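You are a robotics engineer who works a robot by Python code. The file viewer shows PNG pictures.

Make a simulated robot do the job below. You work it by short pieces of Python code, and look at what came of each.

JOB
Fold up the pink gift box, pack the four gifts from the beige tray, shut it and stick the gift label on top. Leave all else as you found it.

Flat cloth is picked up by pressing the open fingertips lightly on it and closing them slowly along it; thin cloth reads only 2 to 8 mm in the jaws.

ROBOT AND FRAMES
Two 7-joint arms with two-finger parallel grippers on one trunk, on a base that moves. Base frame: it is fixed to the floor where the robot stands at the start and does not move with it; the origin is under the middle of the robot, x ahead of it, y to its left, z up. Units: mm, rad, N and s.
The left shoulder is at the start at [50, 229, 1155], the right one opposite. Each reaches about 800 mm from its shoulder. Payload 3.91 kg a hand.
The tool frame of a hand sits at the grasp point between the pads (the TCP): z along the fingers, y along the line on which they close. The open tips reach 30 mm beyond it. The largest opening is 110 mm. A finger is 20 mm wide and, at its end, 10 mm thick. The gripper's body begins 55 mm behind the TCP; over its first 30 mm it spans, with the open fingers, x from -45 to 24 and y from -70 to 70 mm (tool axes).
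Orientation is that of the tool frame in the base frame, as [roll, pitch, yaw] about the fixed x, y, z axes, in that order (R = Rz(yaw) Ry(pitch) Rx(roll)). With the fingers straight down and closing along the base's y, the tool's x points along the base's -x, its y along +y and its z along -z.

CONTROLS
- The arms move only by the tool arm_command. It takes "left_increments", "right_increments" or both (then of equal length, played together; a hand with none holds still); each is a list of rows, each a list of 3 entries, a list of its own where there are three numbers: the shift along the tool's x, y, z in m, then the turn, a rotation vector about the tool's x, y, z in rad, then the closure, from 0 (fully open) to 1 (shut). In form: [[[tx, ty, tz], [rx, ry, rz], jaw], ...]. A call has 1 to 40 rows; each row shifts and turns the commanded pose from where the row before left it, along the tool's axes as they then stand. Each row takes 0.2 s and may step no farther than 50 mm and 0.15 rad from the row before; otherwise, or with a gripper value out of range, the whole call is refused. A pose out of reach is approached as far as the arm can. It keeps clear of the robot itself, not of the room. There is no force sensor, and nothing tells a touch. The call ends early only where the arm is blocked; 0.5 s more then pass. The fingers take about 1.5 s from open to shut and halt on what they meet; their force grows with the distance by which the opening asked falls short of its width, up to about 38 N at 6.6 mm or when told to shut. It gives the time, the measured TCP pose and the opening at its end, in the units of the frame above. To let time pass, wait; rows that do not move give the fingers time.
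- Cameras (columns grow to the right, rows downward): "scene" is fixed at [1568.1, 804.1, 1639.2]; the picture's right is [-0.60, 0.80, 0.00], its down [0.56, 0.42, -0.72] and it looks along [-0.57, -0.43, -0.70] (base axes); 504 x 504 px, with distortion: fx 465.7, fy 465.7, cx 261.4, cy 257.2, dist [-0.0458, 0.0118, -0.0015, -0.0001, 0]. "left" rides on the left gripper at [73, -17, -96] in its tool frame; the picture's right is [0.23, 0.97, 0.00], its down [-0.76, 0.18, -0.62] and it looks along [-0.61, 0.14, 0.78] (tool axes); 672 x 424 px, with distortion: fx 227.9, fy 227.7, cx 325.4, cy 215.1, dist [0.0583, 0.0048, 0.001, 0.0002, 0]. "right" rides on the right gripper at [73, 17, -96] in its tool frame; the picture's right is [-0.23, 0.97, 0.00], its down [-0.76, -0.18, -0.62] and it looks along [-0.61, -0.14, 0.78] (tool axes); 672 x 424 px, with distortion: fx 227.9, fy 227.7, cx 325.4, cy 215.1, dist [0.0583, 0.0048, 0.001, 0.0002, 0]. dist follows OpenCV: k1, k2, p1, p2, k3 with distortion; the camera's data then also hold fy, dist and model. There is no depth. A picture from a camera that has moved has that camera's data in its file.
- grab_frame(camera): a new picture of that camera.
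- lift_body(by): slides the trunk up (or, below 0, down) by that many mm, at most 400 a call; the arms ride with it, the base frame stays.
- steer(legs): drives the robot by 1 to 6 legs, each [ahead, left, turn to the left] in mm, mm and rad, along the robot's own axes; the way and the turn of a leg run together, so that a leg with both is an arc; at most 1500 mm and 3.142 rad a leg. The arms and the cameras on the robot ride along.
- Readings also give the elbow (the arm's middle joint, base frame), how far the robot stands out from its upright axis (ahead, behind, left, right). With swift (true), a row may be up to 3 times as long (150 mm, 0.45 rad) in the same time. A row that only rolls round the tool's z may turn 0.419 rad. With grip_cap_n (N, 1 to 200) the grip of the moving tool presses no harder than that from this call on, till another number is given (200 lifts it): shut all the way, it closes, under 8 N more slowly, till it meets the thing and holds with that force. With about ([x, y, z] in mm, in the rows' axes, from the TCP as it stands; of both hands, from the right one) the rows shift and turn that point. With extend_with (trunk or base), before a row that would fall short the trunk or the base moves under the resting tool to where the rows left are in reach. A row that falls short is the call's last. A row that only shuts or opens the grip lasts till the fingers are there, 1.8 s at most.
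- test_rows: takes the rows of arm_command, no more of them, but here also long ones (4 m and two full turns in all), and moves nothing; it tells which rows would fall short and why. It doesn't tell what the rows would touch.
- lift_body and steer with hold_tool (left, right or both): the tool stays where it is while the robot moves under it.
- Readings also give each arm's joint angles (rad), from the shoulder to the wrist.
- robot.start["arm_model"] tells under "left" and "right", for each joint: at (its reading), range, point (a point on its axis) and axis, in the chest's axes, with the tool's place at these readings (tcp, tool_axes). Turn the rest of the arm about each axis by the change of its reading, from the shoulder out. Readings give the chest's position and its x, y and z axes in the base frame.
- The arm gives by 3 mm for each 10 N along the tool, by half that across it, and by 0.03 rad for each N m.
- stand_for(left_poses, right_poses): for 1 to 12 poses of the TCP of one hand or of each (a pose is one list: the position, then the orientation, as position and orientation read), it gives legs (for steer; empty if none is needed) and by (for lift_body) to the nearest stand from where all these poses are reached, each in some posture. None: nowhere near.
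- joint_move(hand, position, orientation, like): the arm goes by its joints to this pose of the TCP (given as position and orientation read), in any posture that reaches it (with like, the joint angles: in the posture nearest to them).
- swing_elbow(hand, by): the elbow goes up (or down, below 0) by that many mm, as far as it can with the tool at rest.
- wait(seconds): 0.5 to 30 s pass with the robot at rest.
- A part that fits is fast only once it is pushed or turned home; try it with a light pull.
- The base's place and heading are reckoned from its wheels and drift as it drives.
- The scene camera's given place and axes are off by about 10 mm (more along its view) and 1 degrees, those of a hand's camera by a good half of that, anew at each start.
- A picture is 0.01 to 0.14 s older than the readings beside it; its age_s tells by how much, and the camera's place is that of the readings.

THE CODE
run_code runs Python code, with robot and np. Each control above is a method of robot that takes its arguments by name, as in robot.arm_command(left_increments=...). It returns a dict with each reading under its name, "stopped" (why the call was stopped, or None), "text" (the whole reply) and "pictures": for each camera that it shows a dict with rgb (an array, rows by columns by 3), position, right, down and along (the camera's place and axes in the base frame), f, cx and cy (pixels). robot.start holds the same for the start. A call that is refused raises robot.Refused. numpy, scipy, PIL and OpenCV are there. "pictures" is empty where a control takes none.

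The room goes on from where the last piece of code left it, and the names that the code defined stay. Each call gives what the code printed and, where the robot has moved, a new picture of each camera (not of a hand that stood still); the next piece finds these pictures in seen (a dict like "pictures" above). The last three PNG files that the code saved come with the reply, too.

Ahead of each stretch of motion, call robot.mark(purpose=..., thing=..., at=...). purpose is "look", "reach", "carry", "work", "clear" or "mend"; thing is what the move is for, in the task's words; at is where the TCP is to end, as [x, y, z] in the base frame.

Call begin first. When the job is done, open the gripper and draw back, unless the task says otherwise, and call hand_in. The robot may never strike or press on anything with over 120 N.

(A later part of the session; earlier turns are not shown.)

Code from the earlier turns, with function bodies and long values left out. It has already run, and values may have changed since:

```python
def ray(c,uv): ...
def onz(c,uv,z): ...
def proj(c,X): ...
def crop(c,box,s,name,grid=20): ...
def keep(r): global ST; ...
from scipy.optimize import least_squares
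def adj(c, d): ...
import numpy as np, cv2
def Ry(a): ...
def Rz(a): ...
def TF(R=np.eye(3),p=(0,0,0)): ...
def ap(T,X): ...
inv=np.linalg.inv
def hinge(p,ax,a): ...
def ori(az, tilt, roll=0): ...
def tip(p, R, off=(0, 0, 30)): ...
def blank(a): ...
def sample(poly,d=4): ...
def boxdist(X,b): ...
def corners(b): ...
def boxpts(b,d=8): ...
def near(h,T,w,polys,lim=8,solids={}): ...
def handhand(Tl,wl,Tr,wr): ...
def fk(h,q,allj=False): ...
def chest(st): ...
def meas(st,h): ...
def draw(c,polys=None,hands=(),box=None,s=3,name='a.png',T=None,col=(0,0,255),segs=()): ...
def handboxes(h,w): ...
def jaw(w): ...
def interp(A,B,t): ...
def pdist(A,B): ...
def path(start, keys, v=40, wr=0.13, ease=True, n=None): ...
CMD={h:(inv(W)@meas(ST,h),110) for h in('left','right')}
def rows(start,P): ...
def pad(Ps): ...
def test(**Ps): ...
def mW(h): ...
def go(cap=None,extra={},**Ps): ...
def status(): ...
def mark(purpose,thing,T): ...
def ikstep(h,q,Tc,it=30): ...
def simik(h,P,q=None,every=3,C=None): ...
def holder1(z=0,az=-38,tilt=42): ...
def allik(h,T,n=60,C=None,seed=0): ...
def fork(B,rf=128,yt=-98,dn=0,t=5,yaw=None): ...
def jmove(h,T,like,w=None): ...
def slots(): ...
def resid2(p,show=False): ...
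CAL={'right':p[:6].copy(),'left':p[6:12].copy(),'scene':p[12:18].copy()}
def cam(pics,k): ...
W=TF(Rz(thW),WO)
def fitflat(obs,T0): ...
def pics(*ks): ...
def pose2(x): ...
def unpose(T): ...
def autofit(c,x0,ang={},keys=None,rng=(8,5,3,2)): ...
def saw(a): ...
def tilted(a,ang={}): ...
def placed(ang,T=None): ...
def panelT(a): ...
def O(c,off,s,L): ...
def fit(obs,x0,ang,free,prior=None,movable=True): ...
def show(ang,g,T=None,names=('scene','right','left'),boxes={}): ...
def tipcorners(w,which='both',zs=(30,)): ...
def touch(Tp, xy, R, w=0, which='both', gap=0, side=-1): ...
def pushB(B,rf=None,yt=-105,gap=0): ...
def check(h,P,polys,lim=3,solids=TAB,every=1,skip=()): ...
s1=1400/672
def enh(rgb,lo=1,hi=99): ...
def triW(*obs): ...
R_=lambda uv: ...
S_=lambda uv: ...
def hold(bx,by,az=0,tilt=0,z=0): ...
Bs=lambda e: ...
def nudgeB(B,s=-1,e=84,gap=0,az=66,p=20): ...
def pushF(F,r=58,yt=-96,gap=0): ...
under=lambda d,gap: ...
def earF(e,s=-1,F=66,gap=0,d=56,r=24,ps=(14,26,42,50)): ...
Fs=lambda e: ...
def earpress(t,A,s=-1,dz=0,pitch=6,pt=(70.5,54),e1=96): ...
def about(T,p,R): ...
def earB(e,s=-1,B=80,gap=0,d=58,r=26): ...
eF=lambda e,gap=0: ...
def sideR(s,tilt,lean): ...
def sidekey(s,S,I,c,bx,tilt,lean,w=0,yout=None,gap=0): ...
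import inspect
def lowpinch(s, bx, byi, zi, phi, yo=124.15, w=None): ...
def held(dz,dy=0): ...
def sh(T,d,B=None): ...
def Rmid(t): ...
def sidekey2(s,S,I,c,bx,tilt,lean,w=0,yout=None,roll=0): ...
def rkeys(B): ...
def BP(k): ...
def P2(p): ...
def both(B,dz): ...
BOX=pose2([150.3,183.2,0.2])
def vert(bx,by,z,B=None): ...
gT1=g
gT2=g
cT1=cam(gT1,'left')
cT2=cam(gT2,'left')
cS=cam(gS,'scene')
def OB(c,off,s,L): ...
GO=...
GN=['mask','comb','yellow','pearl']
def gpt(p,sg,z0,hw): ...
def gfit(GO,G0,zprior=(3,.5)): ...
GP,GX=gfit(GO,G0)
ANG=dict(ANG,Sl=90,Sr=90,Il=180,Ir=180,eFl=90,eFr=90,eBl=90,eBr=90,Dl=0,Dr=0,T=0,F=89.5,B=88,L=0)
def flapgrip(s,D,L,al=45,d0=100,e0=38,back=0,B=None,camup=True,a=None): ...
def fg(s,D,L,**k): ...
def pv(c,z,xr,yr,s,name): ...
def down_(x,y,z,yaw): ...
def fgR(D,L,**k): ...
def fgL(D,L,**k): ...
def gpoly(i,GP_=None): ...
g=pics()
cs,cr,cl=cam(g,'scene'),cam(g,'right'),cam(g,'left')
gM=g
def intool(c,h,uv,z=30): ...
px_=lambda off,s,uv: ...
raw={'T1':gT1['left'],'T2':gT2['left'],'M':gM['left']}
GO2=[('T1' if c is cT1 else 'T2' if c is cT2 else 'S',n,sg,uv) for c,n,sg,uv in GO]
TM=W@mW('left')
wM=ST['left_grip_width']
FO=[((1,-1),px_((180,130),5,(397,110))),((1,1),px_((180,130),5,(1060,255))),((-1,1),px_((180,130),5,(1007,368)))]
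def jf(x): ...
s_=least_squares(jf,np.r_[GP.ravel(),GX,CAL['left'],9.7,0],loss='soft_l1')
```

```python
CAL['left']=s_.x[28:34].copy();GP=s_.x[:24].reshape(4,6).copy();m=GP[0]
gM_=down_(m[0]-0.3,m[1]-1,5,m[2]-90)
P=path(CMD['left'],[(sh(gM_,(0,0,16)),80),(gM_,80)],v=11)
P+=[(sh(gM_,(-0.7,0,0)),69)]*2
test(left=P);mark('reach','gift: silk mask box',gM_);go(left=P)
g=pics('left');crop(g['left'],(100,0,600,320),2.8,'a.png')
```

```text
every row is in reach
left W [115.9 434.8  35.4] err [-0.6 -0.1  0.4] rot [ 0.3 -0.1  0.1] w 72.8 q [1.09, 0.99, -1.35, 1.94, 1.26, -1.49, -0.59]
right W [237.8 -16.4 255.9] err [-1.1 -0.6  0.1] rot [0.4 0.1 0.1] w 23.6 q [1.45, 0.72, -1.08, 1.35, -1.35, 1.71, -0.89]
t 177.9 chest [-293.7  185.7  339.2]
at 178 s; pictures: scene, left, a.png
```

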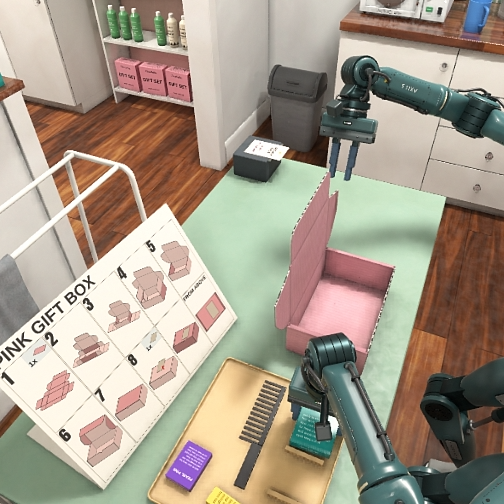

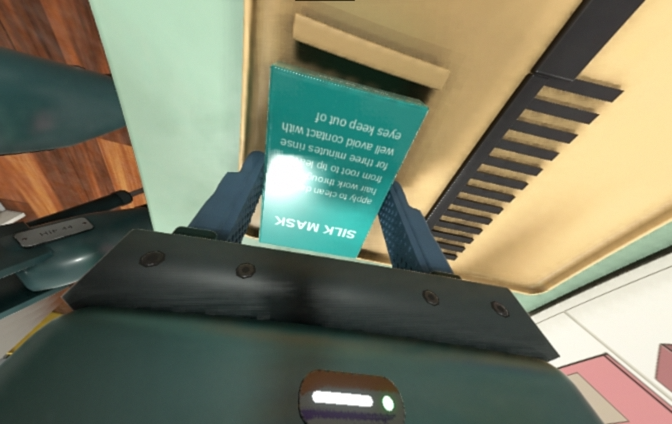

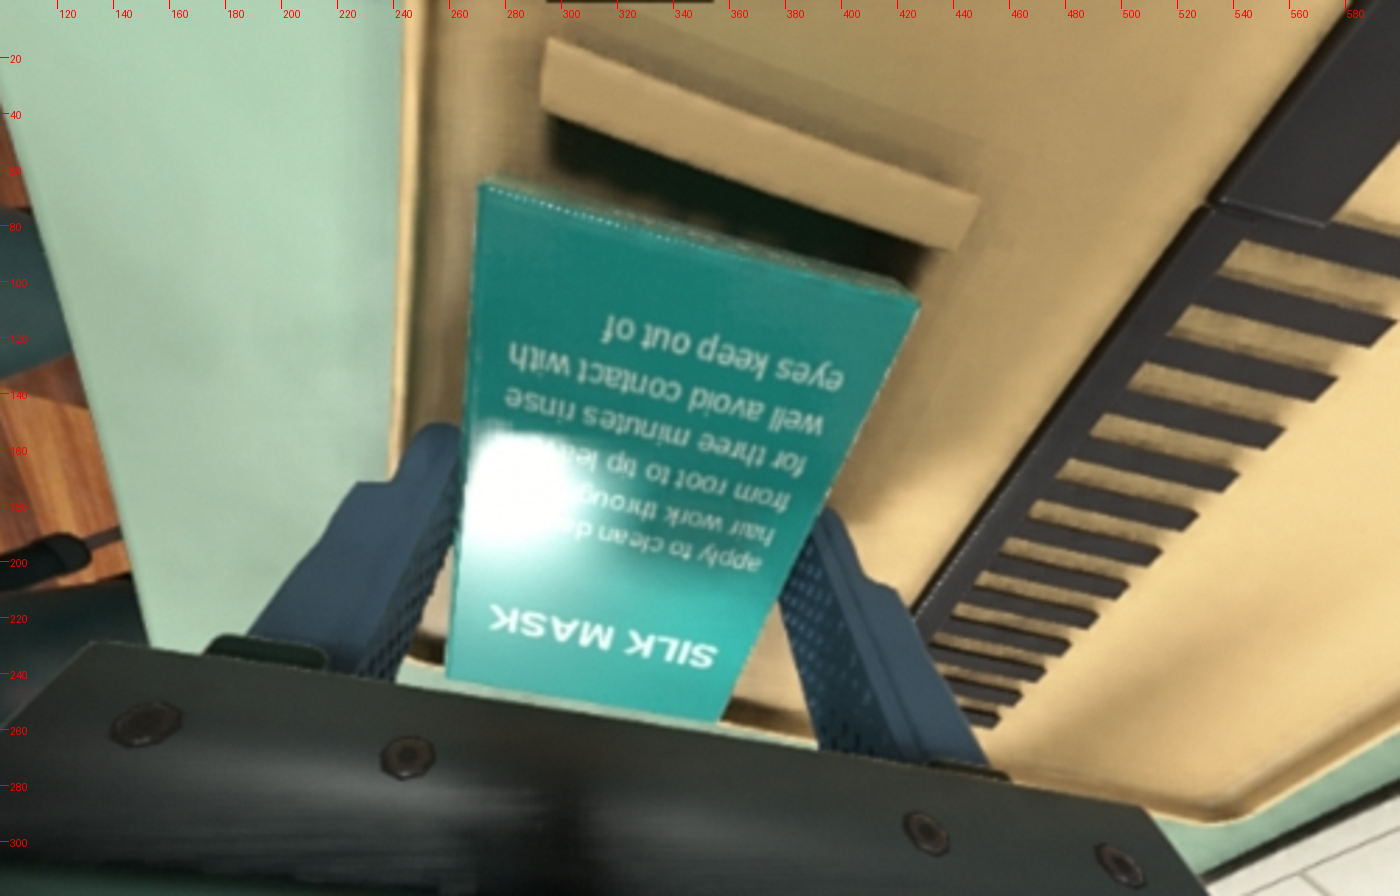

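```python
gG=g
c1l,c1r=cam(gT1,'left'),cam(gT1,'right')
obs=O(c1l,(0,30),1400/472,[('Sl',(-79,200.5),(1063,85)),('F',(-157,120),(1043,78))])
obs+=O(c1r,(200,30),1400/472,[('Sr',(-79,-200.5),(282,147)),('F',(-157,-120),(303,143)),('Sr',(79,-200.5),(433,722))])
obs+=O(cam(gM,'right'),(0,0),s1,[('Sr',(-79,-200.5),(446,324)),('base',(79,-123),(701,277)),('Dr',(281,-184),(692,388))])
Bn,An=fit(obs,unpose(BOX),ANG,['F','L'])
BOX=Bn;ANG=An;pl_=placed(ANG);yb=unpose(BOX)[2]
def inb(bx,by,z,yaw=0): return BOX@tip((bx,by,z),ori(yaw,0,0))
def objcheck(P,Tg,pts,lim=10):
    # carried points (W at grasp) against box panels
    L=ap(inv(Tg),pts);worst=99
    for i,(T,w) in enumerate(P):
        X=ap(inv(BOX)@T,L)
        for p in X:
            ins=abs(p[0])<78 and abs(p[1])<115
            d=min(78-abs(p[0]),115-abs(p[1])) if ins and p[2]<80 else np.linalg.norm(np.maximum(0,[abs(p[0])-80,abs(p[1])-124,p[2]-80])) if not ins else 99
            if abs(p[1])<190 and p[2]>75: d=min(d,abs(p[0]-80))
            if d<lim and d<worst: worst=d;print('  obj',i,p,round(d,1))
def gsolid(i,z0=1.5):
    a=gpoly(i);e=np.vstack([a[j]+(a[(j+1)%4]-a[j])*t for j in range(4) for t in np.linspace(0,1,8,endpoint=False)]);b=e.copy();b[:,2]=z0;return np.vstack([e,b])
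Tg=CMD['left'][0];w=CMD['left'][1]
ks=[(sh(Tg,(0,0,22)),w),(down_(122,392,98,-66),w),(down_(138,275,110,-24),w),(inb(9,-40,98),w),(inb(11,-54,55),w),(inb(11,-54,18),w,14),(inb(11,-54,6.0),w,8)]
P=path(CMD['left'],ks,v=30,wr=0.14);print(len(P))
check('left',P,pl_,9,{});objcheck(P,Tg,gsolid(0));print(min(handhand(T,w,*CMD['right']) for T,w in P));test(left=P)
```

```text
pose [150.6 181.5   0.1] {'F': 89.9, 'L': 0.6} 
res [-0.2 -0.4  0.8  0.1  1.1  0.4 -0.3  0.2  0.6  0.8 -1.  -0.  -0.9  4.5  0.2  4.5]
20
18 [161.7 127.5  40. ] {'f+t:base': 8.9, 'f-t:base': 8.9}
19 [161.7 127.5  36. ] {'f+t:base': 4.9, 'f-t:base': 4.9}
68.0
every row is in reach
at 178 s; pictures: scene
```

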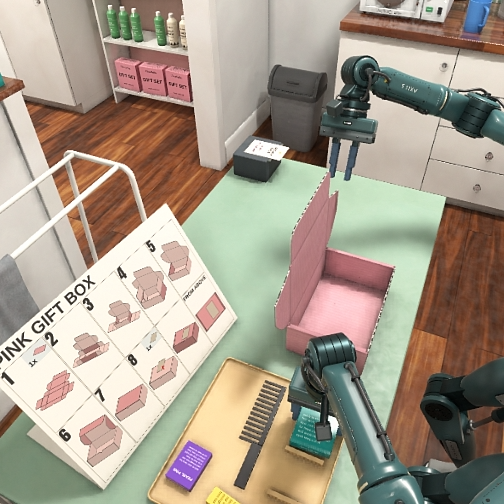

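```python
mark('carry','gift: silk mask box',P[-1][0]);go(left=P)
g=pics();cs,cr,cl=cam(g,'scene'),cam(g,'right'),cam(g,'left')
draw(cl,pl_,s=s1,name='a.png')
```

```text
left W [161.8 127.7  37.5] err [0.1 0.2 1.5] rot [-0.1 -0.3 -0.4] w 72.8 q [1.23, 0.04, -1.48, 1.31, 1.22, -1.56, 1.25]
right W [237.8 -16.2 255.7] err [-1.1 -0.4 -0.1] rot [0.4 0.1 0.1] w 23.6 q [1.47, 0.73, -1.11, 1.35, -1.34, 1.7, -0.9]
t 182.3 chest [-293.8  185.7  338.7]
at 182 s; pictures: scene, left, a.png
```

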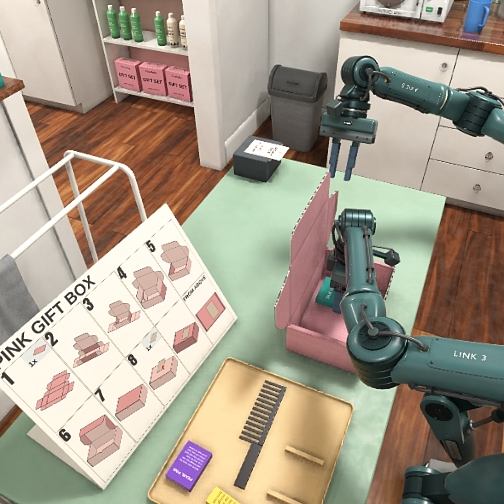

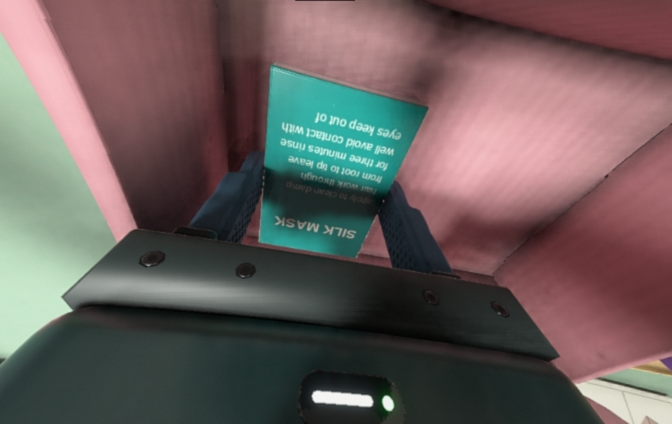

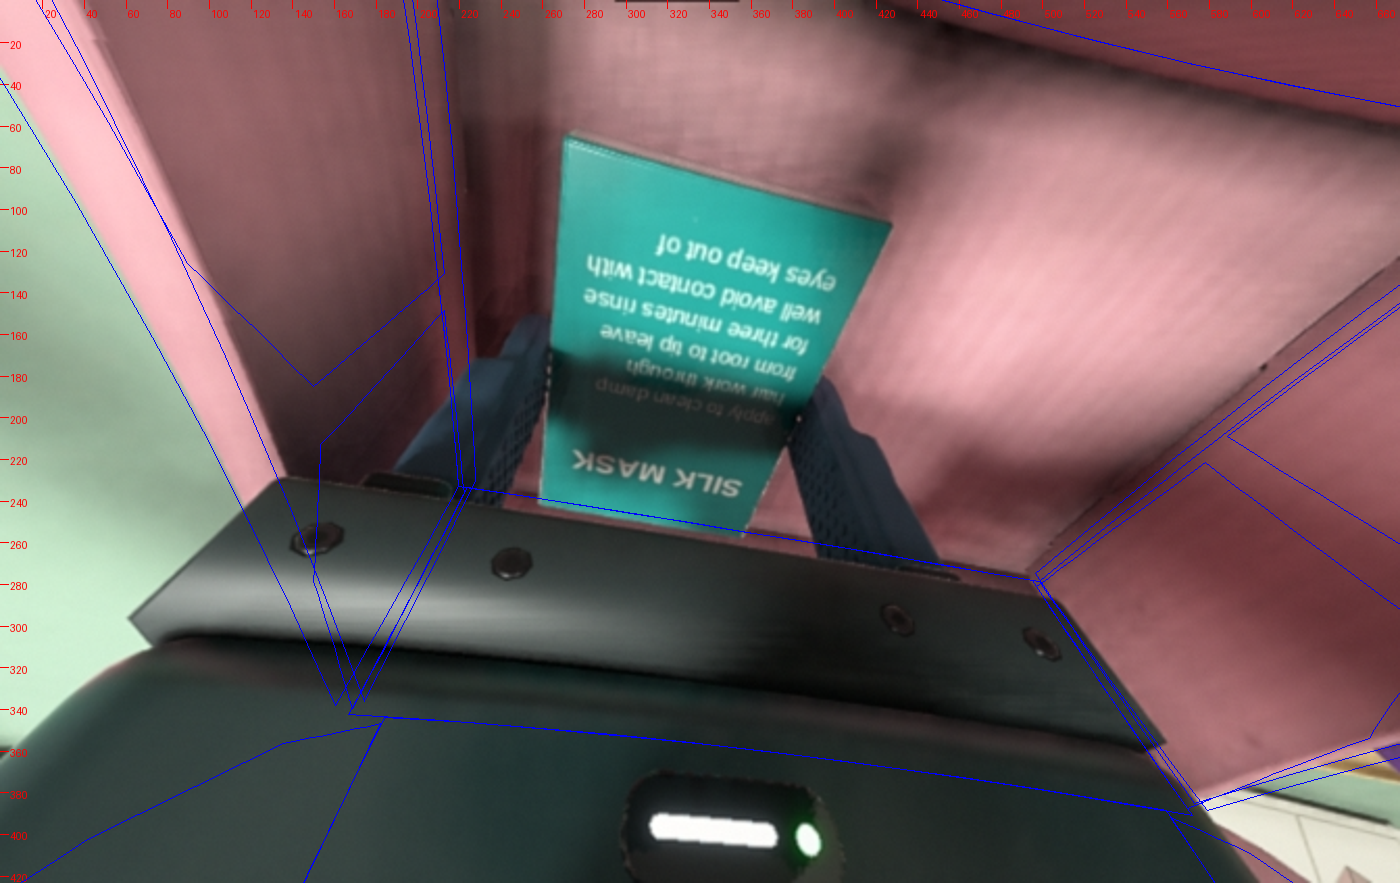

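```python
T0=CMD['left'][0];y=GP[2]
hov=down_(y[0],y[1],46,y[2])
Prel=[(sh(T0,(0,0,0.7)),79),(sh(T0,(0,0,1.5)),79)]
P=path(Prel[-1],[(inb(11,-53,30),79),(inb(9,-35,96),72),(down_(156,320,112,-2),55),(down_(168,470,100,-5),42),(sh(hov,(-3,-10,18)),37),(hov,37)],v=38,wr=0.14)
check('left',P[1:],pl_,9,{});test(left=Prel+P);print(len(P))
mark('clear','gift: silk mask box',inb(9,-35,96));
mark('reach','gift: yellow box',hov);go(left=Prel+P)
g=pics();cs,cr,cl=cam(g,'scene'),cam(g,'right'),cam(g,'left');gY=g
draw(cl,{n:gpoly(i) for i,n in enumerate(GN) if i},box=(100,0,600,320),s=2.8,name='a.png')
pv(cl,13.7,(130,330),(560,690),7,'b.png')
```

```text
every row is in reach
17
left W [192.5 632.6  76.8] err [1.3 0.5 0.8] rot [ 0.1 -0.  -0. ] w 37.2 q [1.2, 1.14, -1.27, 1.4, 1.42, -1.51, 0.09]
right W [237.7 -16.  255.9] err [-1.2 -0.3  0.1] rot [0.4 0.1 0.1] w 23.6 q [1.47, 0.73, -1.1, 1.35, -1.34, 1.7, -0.89]
t 187.0 chest [-294.2  186.2  335.8]
at 187 s; pictures: scene, left, a.png, b.png
```

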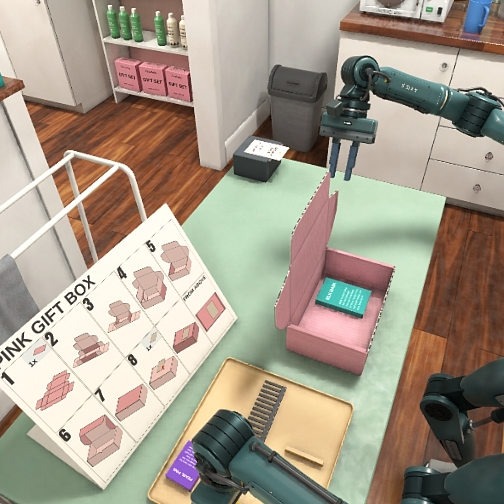

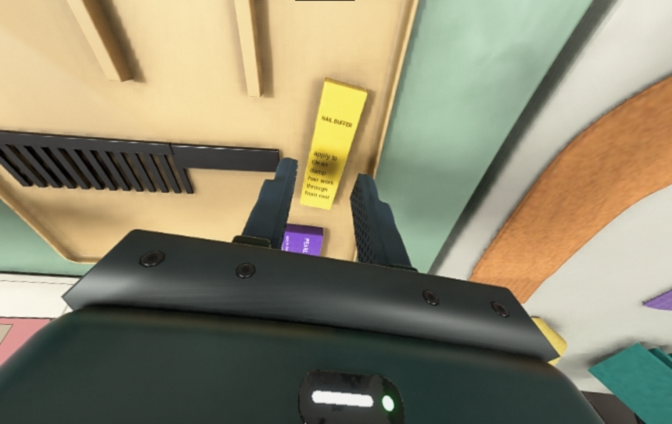

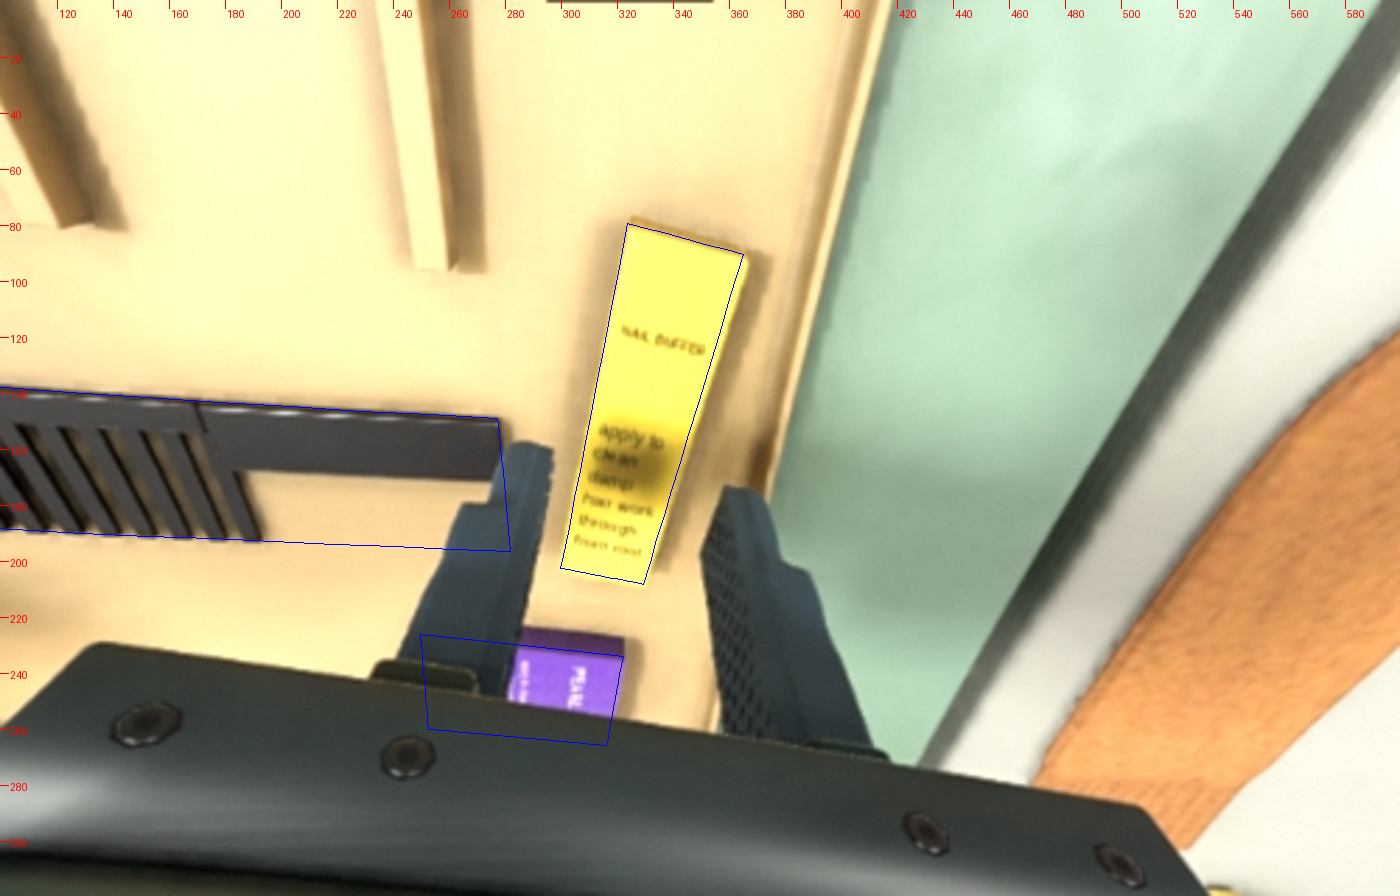

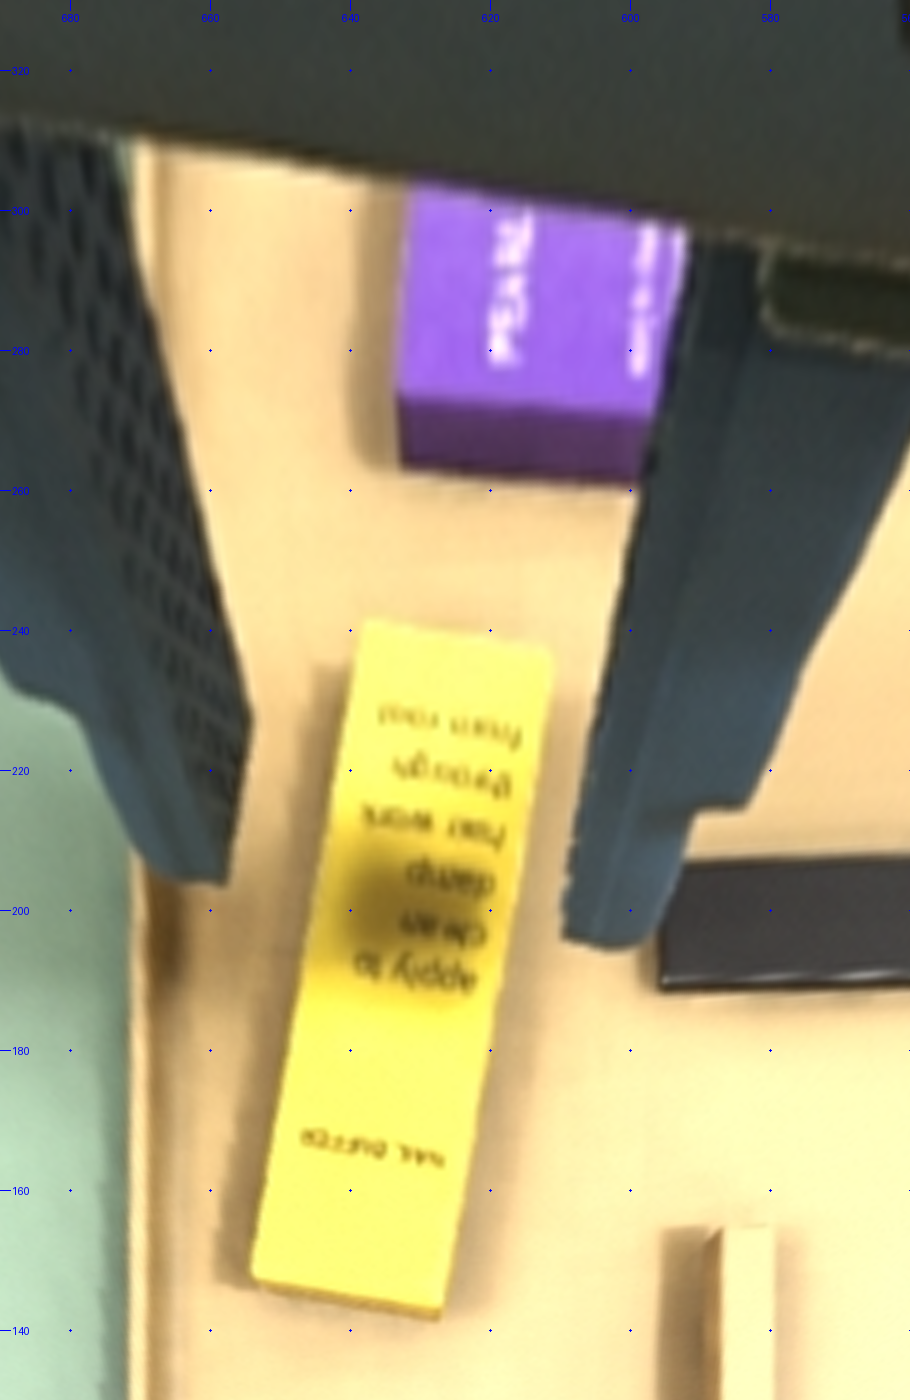

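```python
Tg=down_(y[0],y[1]+.3,5,y[2])
P=path(CMD['left'],[(sh(Tg,(0,0,14)),36),(Tg,34)],v=12)+[(Tg,22.5)]*2
mark('reach','gift: yellow nail buffer box',Tg);go(left=P)
print(ST['left_grip_width'])
if 24.5<ST['left_grip_width']<29:
    w=22.5
    ks=[(sh(Tg,(-1,-2,24)),w),(down_(168,520,92,-6),w),(down_(156,350,108,-2),w),(inb(10,30,100),w),(inb(11,15,55),w),(inb(11,15,18),w,14),(inb(11,15,6.3),w,8)]
    P=path(CMD['left'],ks,v=36,wr=0.14);print(len(P))
    check('left',P[:-2],pl_,9,{});objcheck(P,Tg,gsolid(2));test(left=P)
    mark('carry','gift: yellow nail buffer box',P[-1][0]);go(left=P)
```

```text
left W [191.6 632.3  38. ] err [ 0.4 -0.1  3. ] rot [ 0.2  0.1 -0. ] w 26.5 q [1.13, 1.11, -1.28, 1.37, 1.4, -1.42, 0.08]
right W [237.7 -16.1 255.8] err [-1.2 -0.4 -0. ] rot [0.4 0.1 0.1] w 23.6 q [1.47, 0.73, -1.1, 1.35, -1.34, 1.7, -0.89]
t 189.1 chest [-294.2  186.2  335.8]
26.5
20
every row is in reach
left W [162.2 195.8  38.1] err [ 0.6 -0.8  1.8] rot [ 0.1 -0.1 -0.3] w 26.3 q [1.22, 0.26, -1.45, 1.5, 1.23, -1.57, 1.22]
right W [237.8 -16.2 255.8] err [-1.1 -0.4 -0. ] rot [0.4 0.1 0.1] w 23.6 q [1.47, 0.73, -1.1, 1.35, -1.34, 1.7, -0.9]
t 193.4 chest [-295.   187.   337.4]
at 193 s; pictures: scene, left
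```

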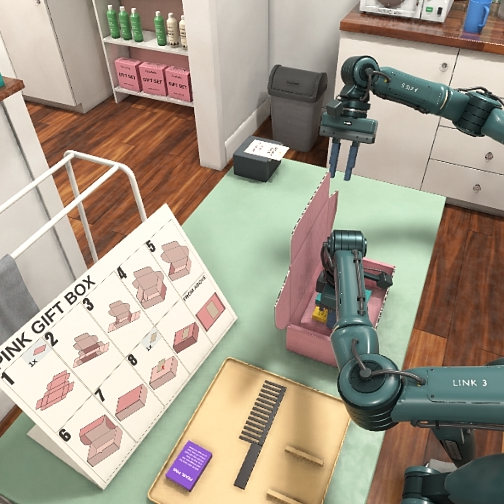

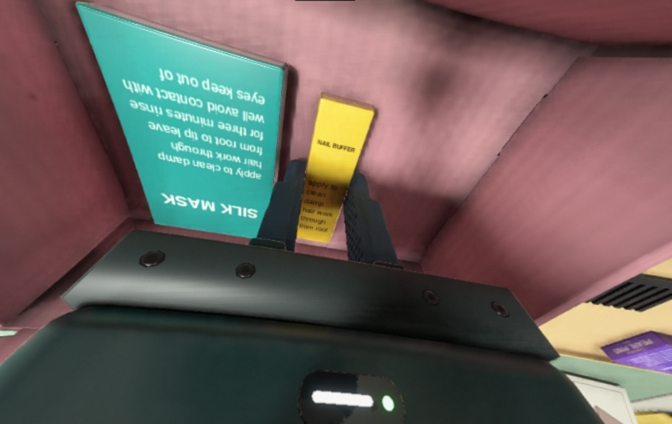

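```python
T0=CMD['left'][0];y=GP[3]
Tg=down_(y[0]-.5,y[1],5,y[2])
Prel=[(sh(T0,(0,0,0.7)),32),(sh(T0,(0,0,1.8)),32)]
P=path(Prel[-1],[(inb(11,16,30),33),(inb(9,32,96),42),(down_(158,360,112,-1),58),(down_(185,480,104,-2),74),(sh(Tg,(-12,-14,58)),81),(sh(Tg,(0,0,20)),81,20),(Tg,80,9)],v=38,wr=0.14)
check('left',P[1:],pl_,9,{});test(left=Prel+P);print(len(P))
mark('reach','gift: purple pearl pins box',Tg);go(left=Prel+P)
g=pics();cs,cr,cl=cam(g,'scene'),cam(g,'right'),cam(g,'left')
draw(cl,{n:gpoly(i) for i,n in enumerate(GN) if i in(1,3)},box=(100,0,600,320),s=2.8,name='a.png')
```

```text
every row is in reach
19
left W [295.2 595.2  37.2] err [ 1.3 -1.5  2.2] rot [0.4 0.  0.1] w 80.9 q [1.27, 0.7, -1.32, 0.8, 1.36, -1.45, 0.01]
right W [237.7 -16.  256.1] err [-1.2 -0.3  0.3] rot [0.4 0.1 0.1] w 23.6 q [1.47, 0.72, -1.1, 1.35, -1.33, 1.7, -0.89]
t 198.2 chest [-294.1  186.4  335.6]
at 198 s; pictures: scene, left, a.png
```

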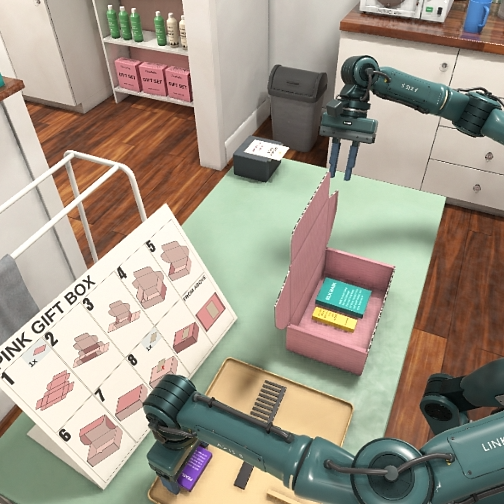

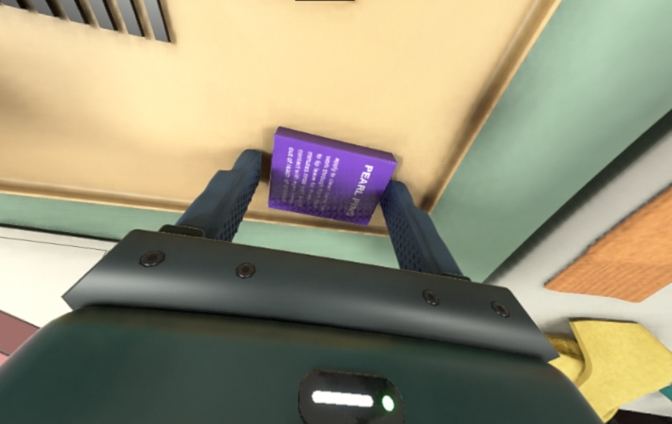

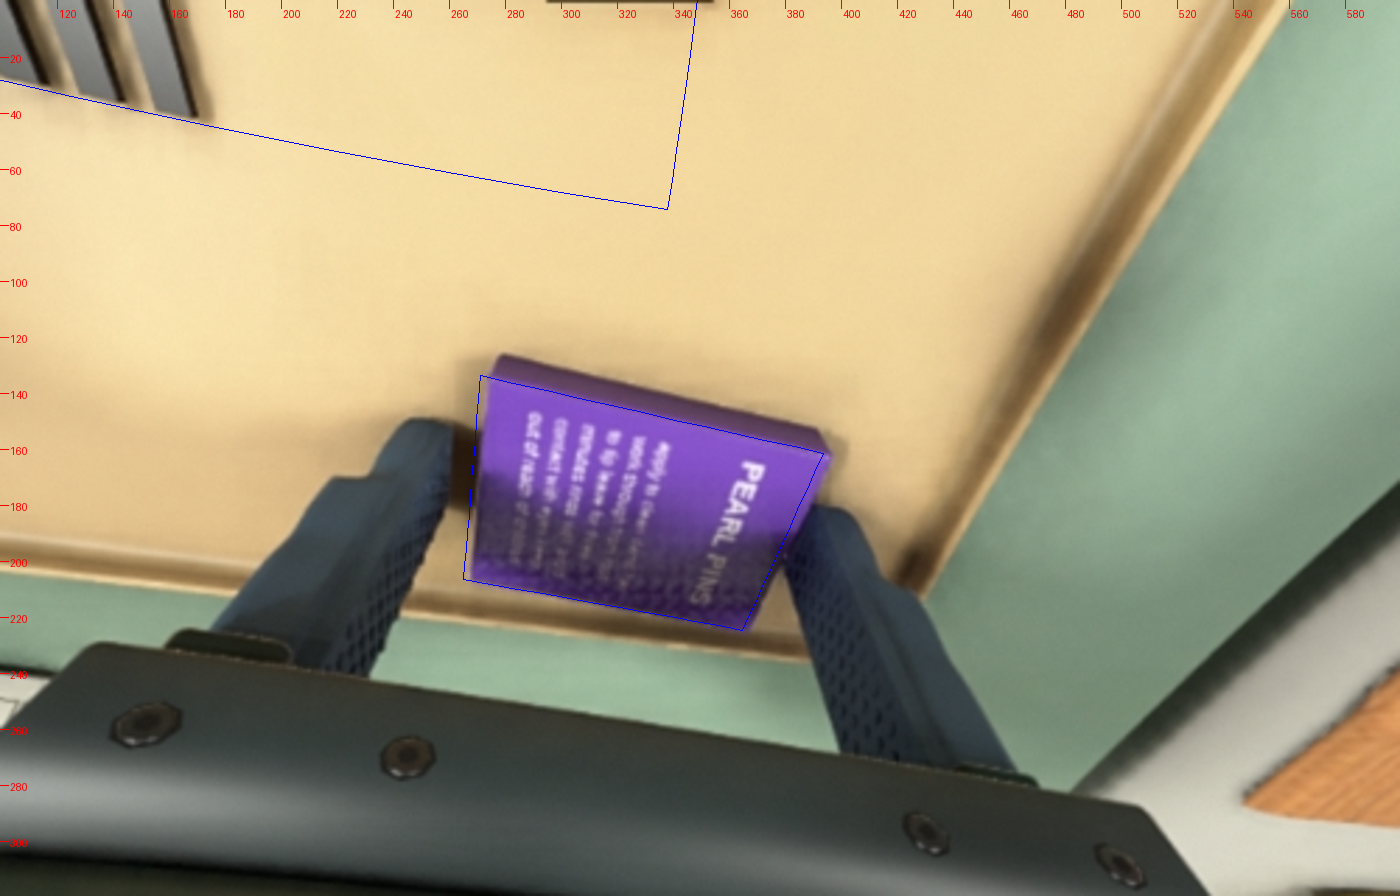

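```python
Tg=sh(CMD['left'][0],(0,2.3,0))
mark('reach','gift: purple pearl pins box',Tg);go(left=[(Tg,72),(Tg,65),(Tg,65)])
zt=mW('left')[2,3]-30
if 67<ST['left_grip_width']<72:
    w=65
    ks=[(sh(Tg,(-3,-2,24)),w),(down_(215,535,84,-32),w),(down_(146,420,106,-66),w),(down_(140,310,108,-86),w),(inb(-4,70,90,-90),w),(inb(-3,66,52,-90),w),(inb(-3,66,18,-90),w,14),(inb(-3,66,zt-.6,-90),w,8)]
    P=path(CMD['left'],ks,v=36,wr=0.14);print(len(P),zt)
    check('left',P[:-2],pl_,11,{});objcheck(P,Tg,gsolid(3));test(left=P)
```

```text
left W [294.2 599.8  36. ] err [0.3 0.8 1. ] rot [0.4 0.  0.1] w 68.2 q [1.27, 0.7, -1.31, 0.79, 1.36, -1.45, 0.0]
right W [237.7 -16.  255.8] err [-1.2 -0.3 -0. ] rot [0.4 0.1 0.1] w 23.6 q [1.47, 0.72, -1.1, 1.35, -1.33, 1.7, -0.89]
t 199.1 chest [-294.1  186.4  335.6]
20 6.0
every row is in reach
at 199 s; pictures: scene, left
```

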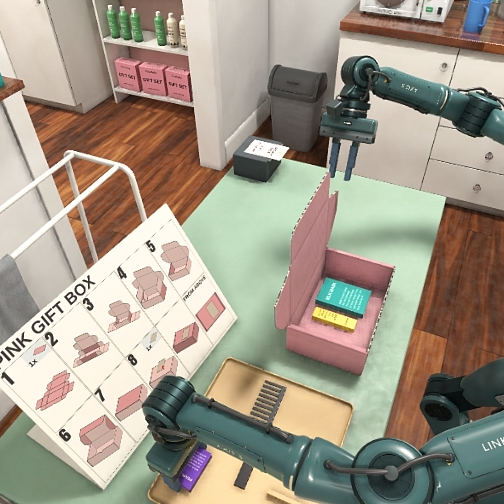

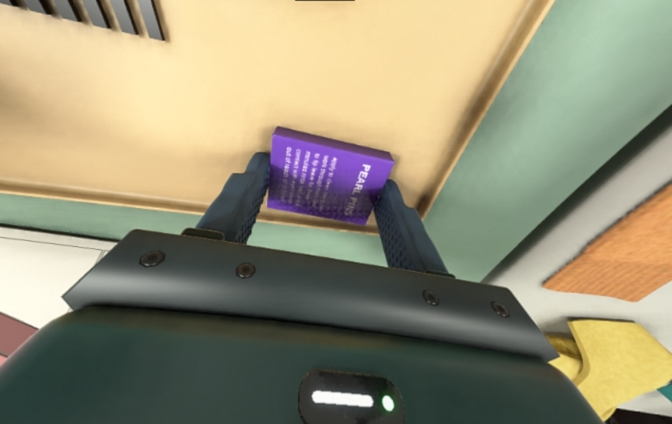

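```python
mark('carry','gift: purple pearl pins box',P[-1][0]);go(left=P)
g=pics();cs,cr,cl=cam(g,'scene'),cam(g,'right'),cam(g,'left')
crop(cam(gY,'left'),(0,115,300,215),4.6,'a.png');crop(cam(gG,'left'),(440,0,672,200),6,'b.png')
```

```text
left W [147.6 248.6  37.3] err [0.  1.1 1.9] rot [ 0.3  0.1 -0. ] w 68.2 q [1.23, 0.43, -1.48, 1.66, 1.25, -1.55, -0.34]
right W [237.7 -16.  255.8] err [-1.2 -0.3 -0. ] rot [0.4 0.1 0.1] w 23.6 q [1.47, 0.73, -1.1, 1.35, -1.34, 1.7, -0.89]
t 203.4 chest [-294.1  186.4  336.1]
at 203 s; pictures: scene, left, a.png, b.png
```

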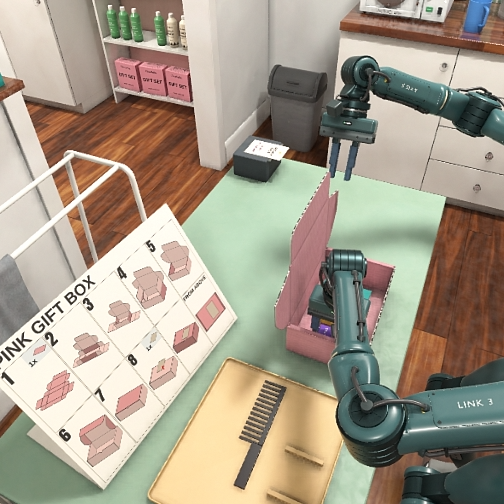

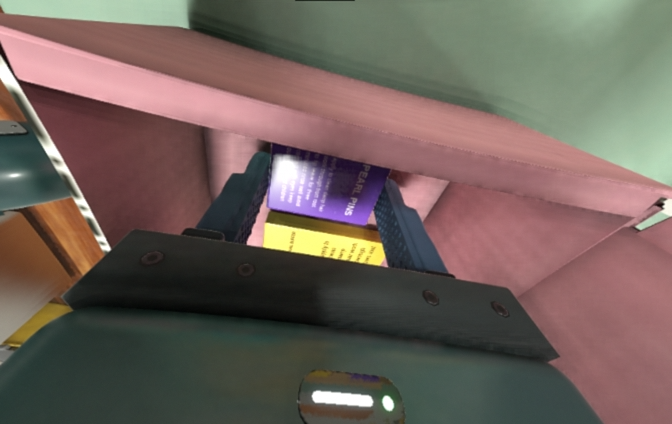

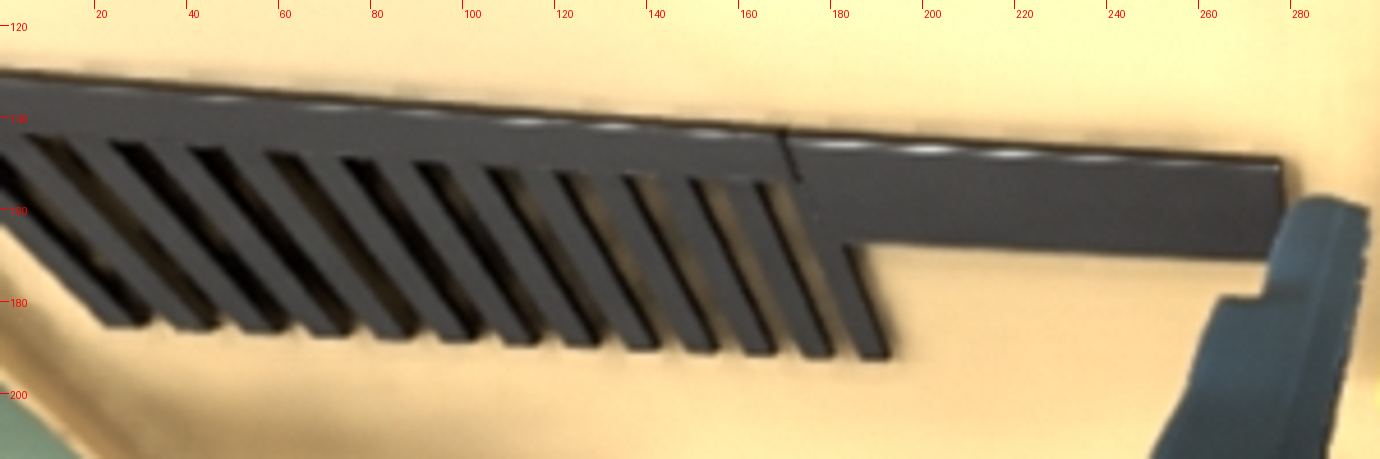

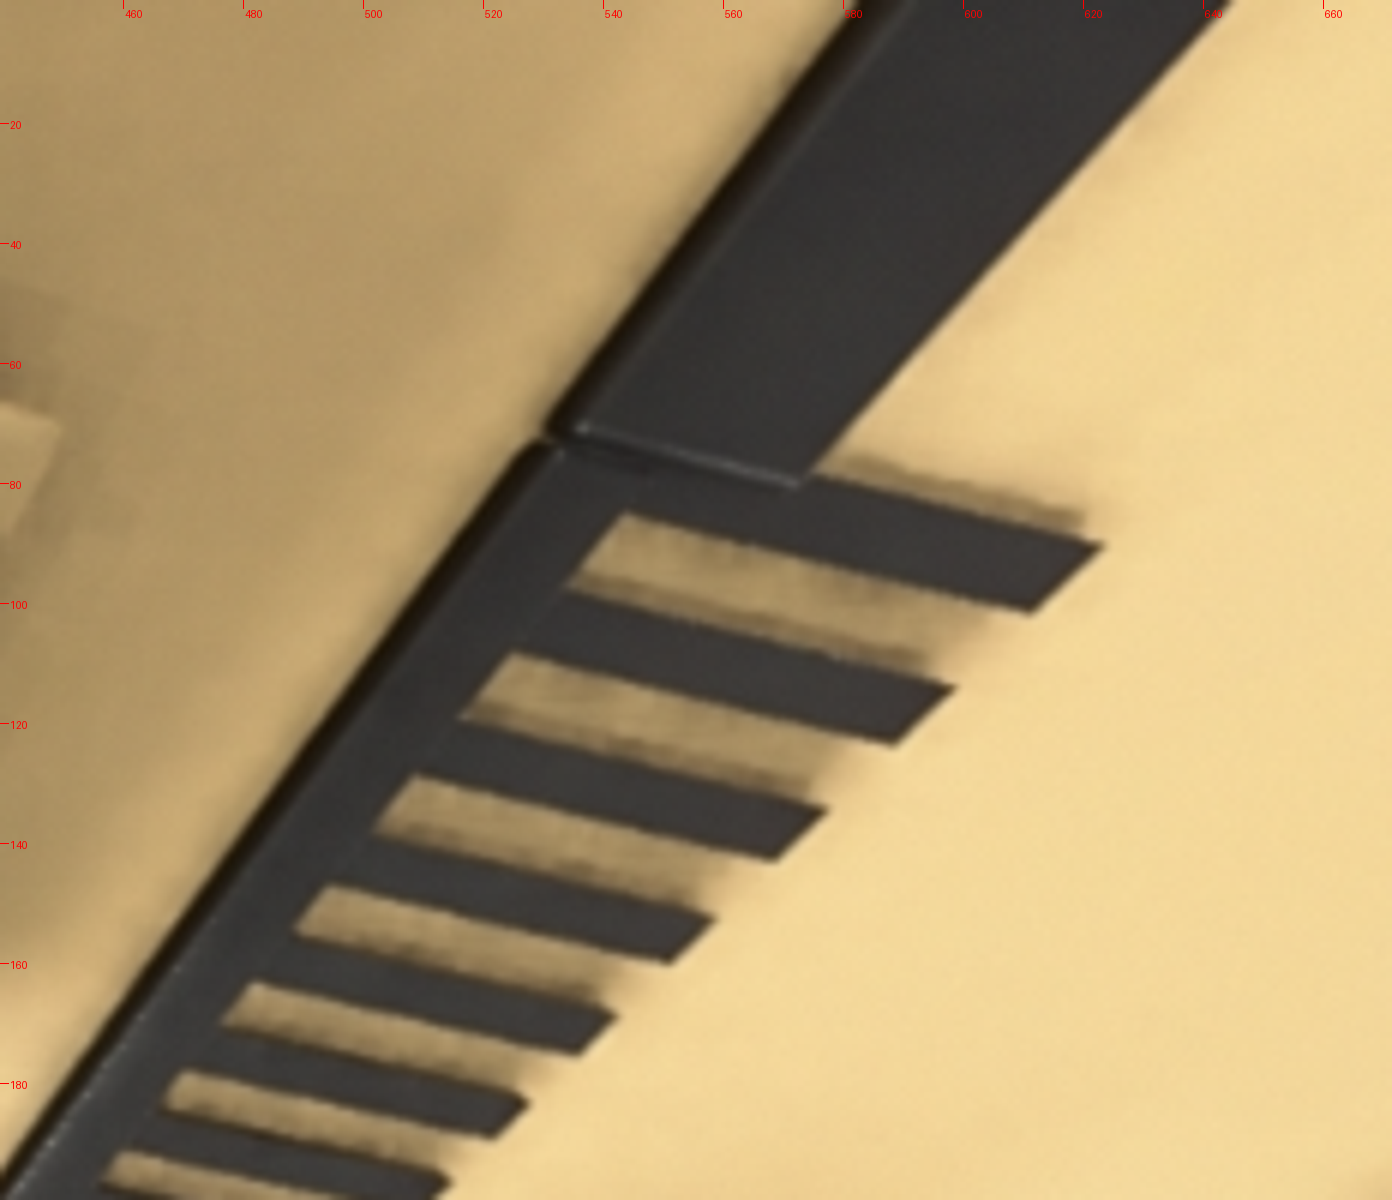

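```python
cG,cY,cM=cam(gG,'left'),cam(gY,'left'),cam(gM,'left')
print('handle top corner',triW((cG,px_((440,0),6,(582,428))),(cY,px_((0,115),4.6,(786,142))),(cM,px_((100,0),2.8,(1057,203)))))
print('handle/teeth inner corner',triW((cG,px_((440,0),6,(806,474))),(cY,px_((0,115),4.6,(846,243))),(cM,px_((100,0),2.8,(1135,217)))))
print('last tooth tip',triW((cG,px_((440,0),6,(1103,545))),(cY,px_((0,115),4.6,(886,360))),(cM,px_((100,0),2.8,(1231,246)))))
for z in(0,1,2,3,4,6): print(z,'bottom edge from G',ap(inv(W),onz(cG,px_((440,0),6,(545,425)),819.5+z)),'from Y',ap(inv(W),onz(cY,px_((0,115),4.6,(783,128)),819.5+z)))
pv(cY,6,(170,250),(480,620),10,'a.png')
```

```text
handle top corner (array([195.3, 514.7,   4.9]), [array([2.6, 1.2]), array([ 0.5, -1. ]), array([-0.9,  0.2])])
handle/teeth inner corner (array([214.9, 516.3,   2.4]), [array([2.5, 0.1]), array([ 0.4, -0.4]), array([-1.3,  0.5])])
last tooth tip (array([238.7, 516.6,   3.7]), [array([2.2, 0.9]), array([ 0.4, -0.5]), array([-0.9,  0.1])])
0 bottom edge from G [[194.7 514.7   0. ]] from Y [[195.9 511.1   0. ]]
1 bottom edge from G [[194.  514.6   1. ]] from Y [[195.5 511.8   1. ]]
2 bottom edge from G [[193.2 514.5   2. ]] from Y [[195.  512.4   2. ]]
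3 bottom edge from G [[192.5 514.5   3. ]] from Y [[194.6 513.1   3. ]]
4 bottom edge from G [[191.8 514.4   4. ]] from Y [[194.1 513.8   4. ]]
6 bottom edge from G [[190.3 514.3   6. ]] from Y [[193.3 515.1   6. ]]
at 203 s; pictures: a.png
```

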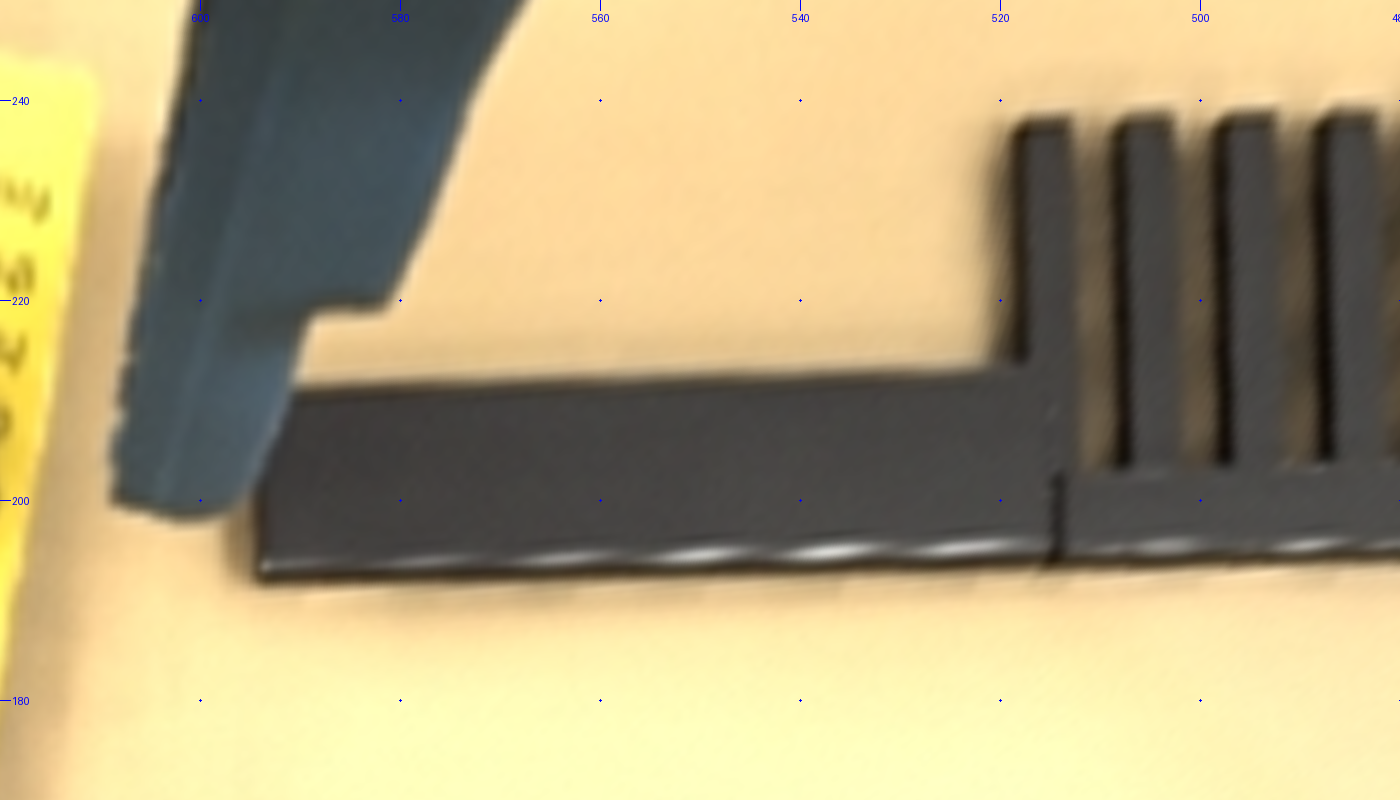

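```python
T0=CMD['left'][0]
Tg=down_(203.5,534,9,1.3-90)
Prel=[(sh(T0,(0,0,0.8)),75),(sh(T0,(0,0,2)),75)]
P=path(Prel[-1],[(inb(-3,66,30,-90),75),(inb(-4,72,96,-90),70),(down_(144,330,110,-90),56),(down_(150,440,92,-89),38),(sh(Tg,(-8,-10,42)),30),(sh(Tg,(0,0,12)),29,16),(Tg,29,8)],v=36,wr=0.14)
check('left',P[1:],pl_,9,{});test(left=Prel+P);print(len(P))
mark('reach','gift: comb',Tg);go(left=Prel+P)
g=pics();cs,cr,cl=cam(g,'scene'),cam(g,'right'),cam(g,'left')
crop(cl,(220,60,440,270),6,'a.png');print(intool(cl,'left',np.array([330.,100.]),34))
pv(cl,5,(170,250),(470,610),9,'b.png')
```

```text
every row is in reach
16
left W [203.8 533.6  41.6] err [ 0.3 -0.4  2.6] rot [ 0.3  0.  -0.2] w 29.4 q [1.21, 0.98, -1.37, 1.5, 1.38, -1.46, -1.04]
right W [237.7 -16.1 255.9] err [-1.2 -0.4  0.1] rot [0.4 0.1 0.1] w 23.6 q [1.48, 0.72, -1.1, 1.35, -1.33, 1.7, -0.89]
t 207.7 chest [-294.7  185.1  333.9]
[45.4 -7.3 34. ]
at 208 s; pictures: scene, left, a.png, b.png
```

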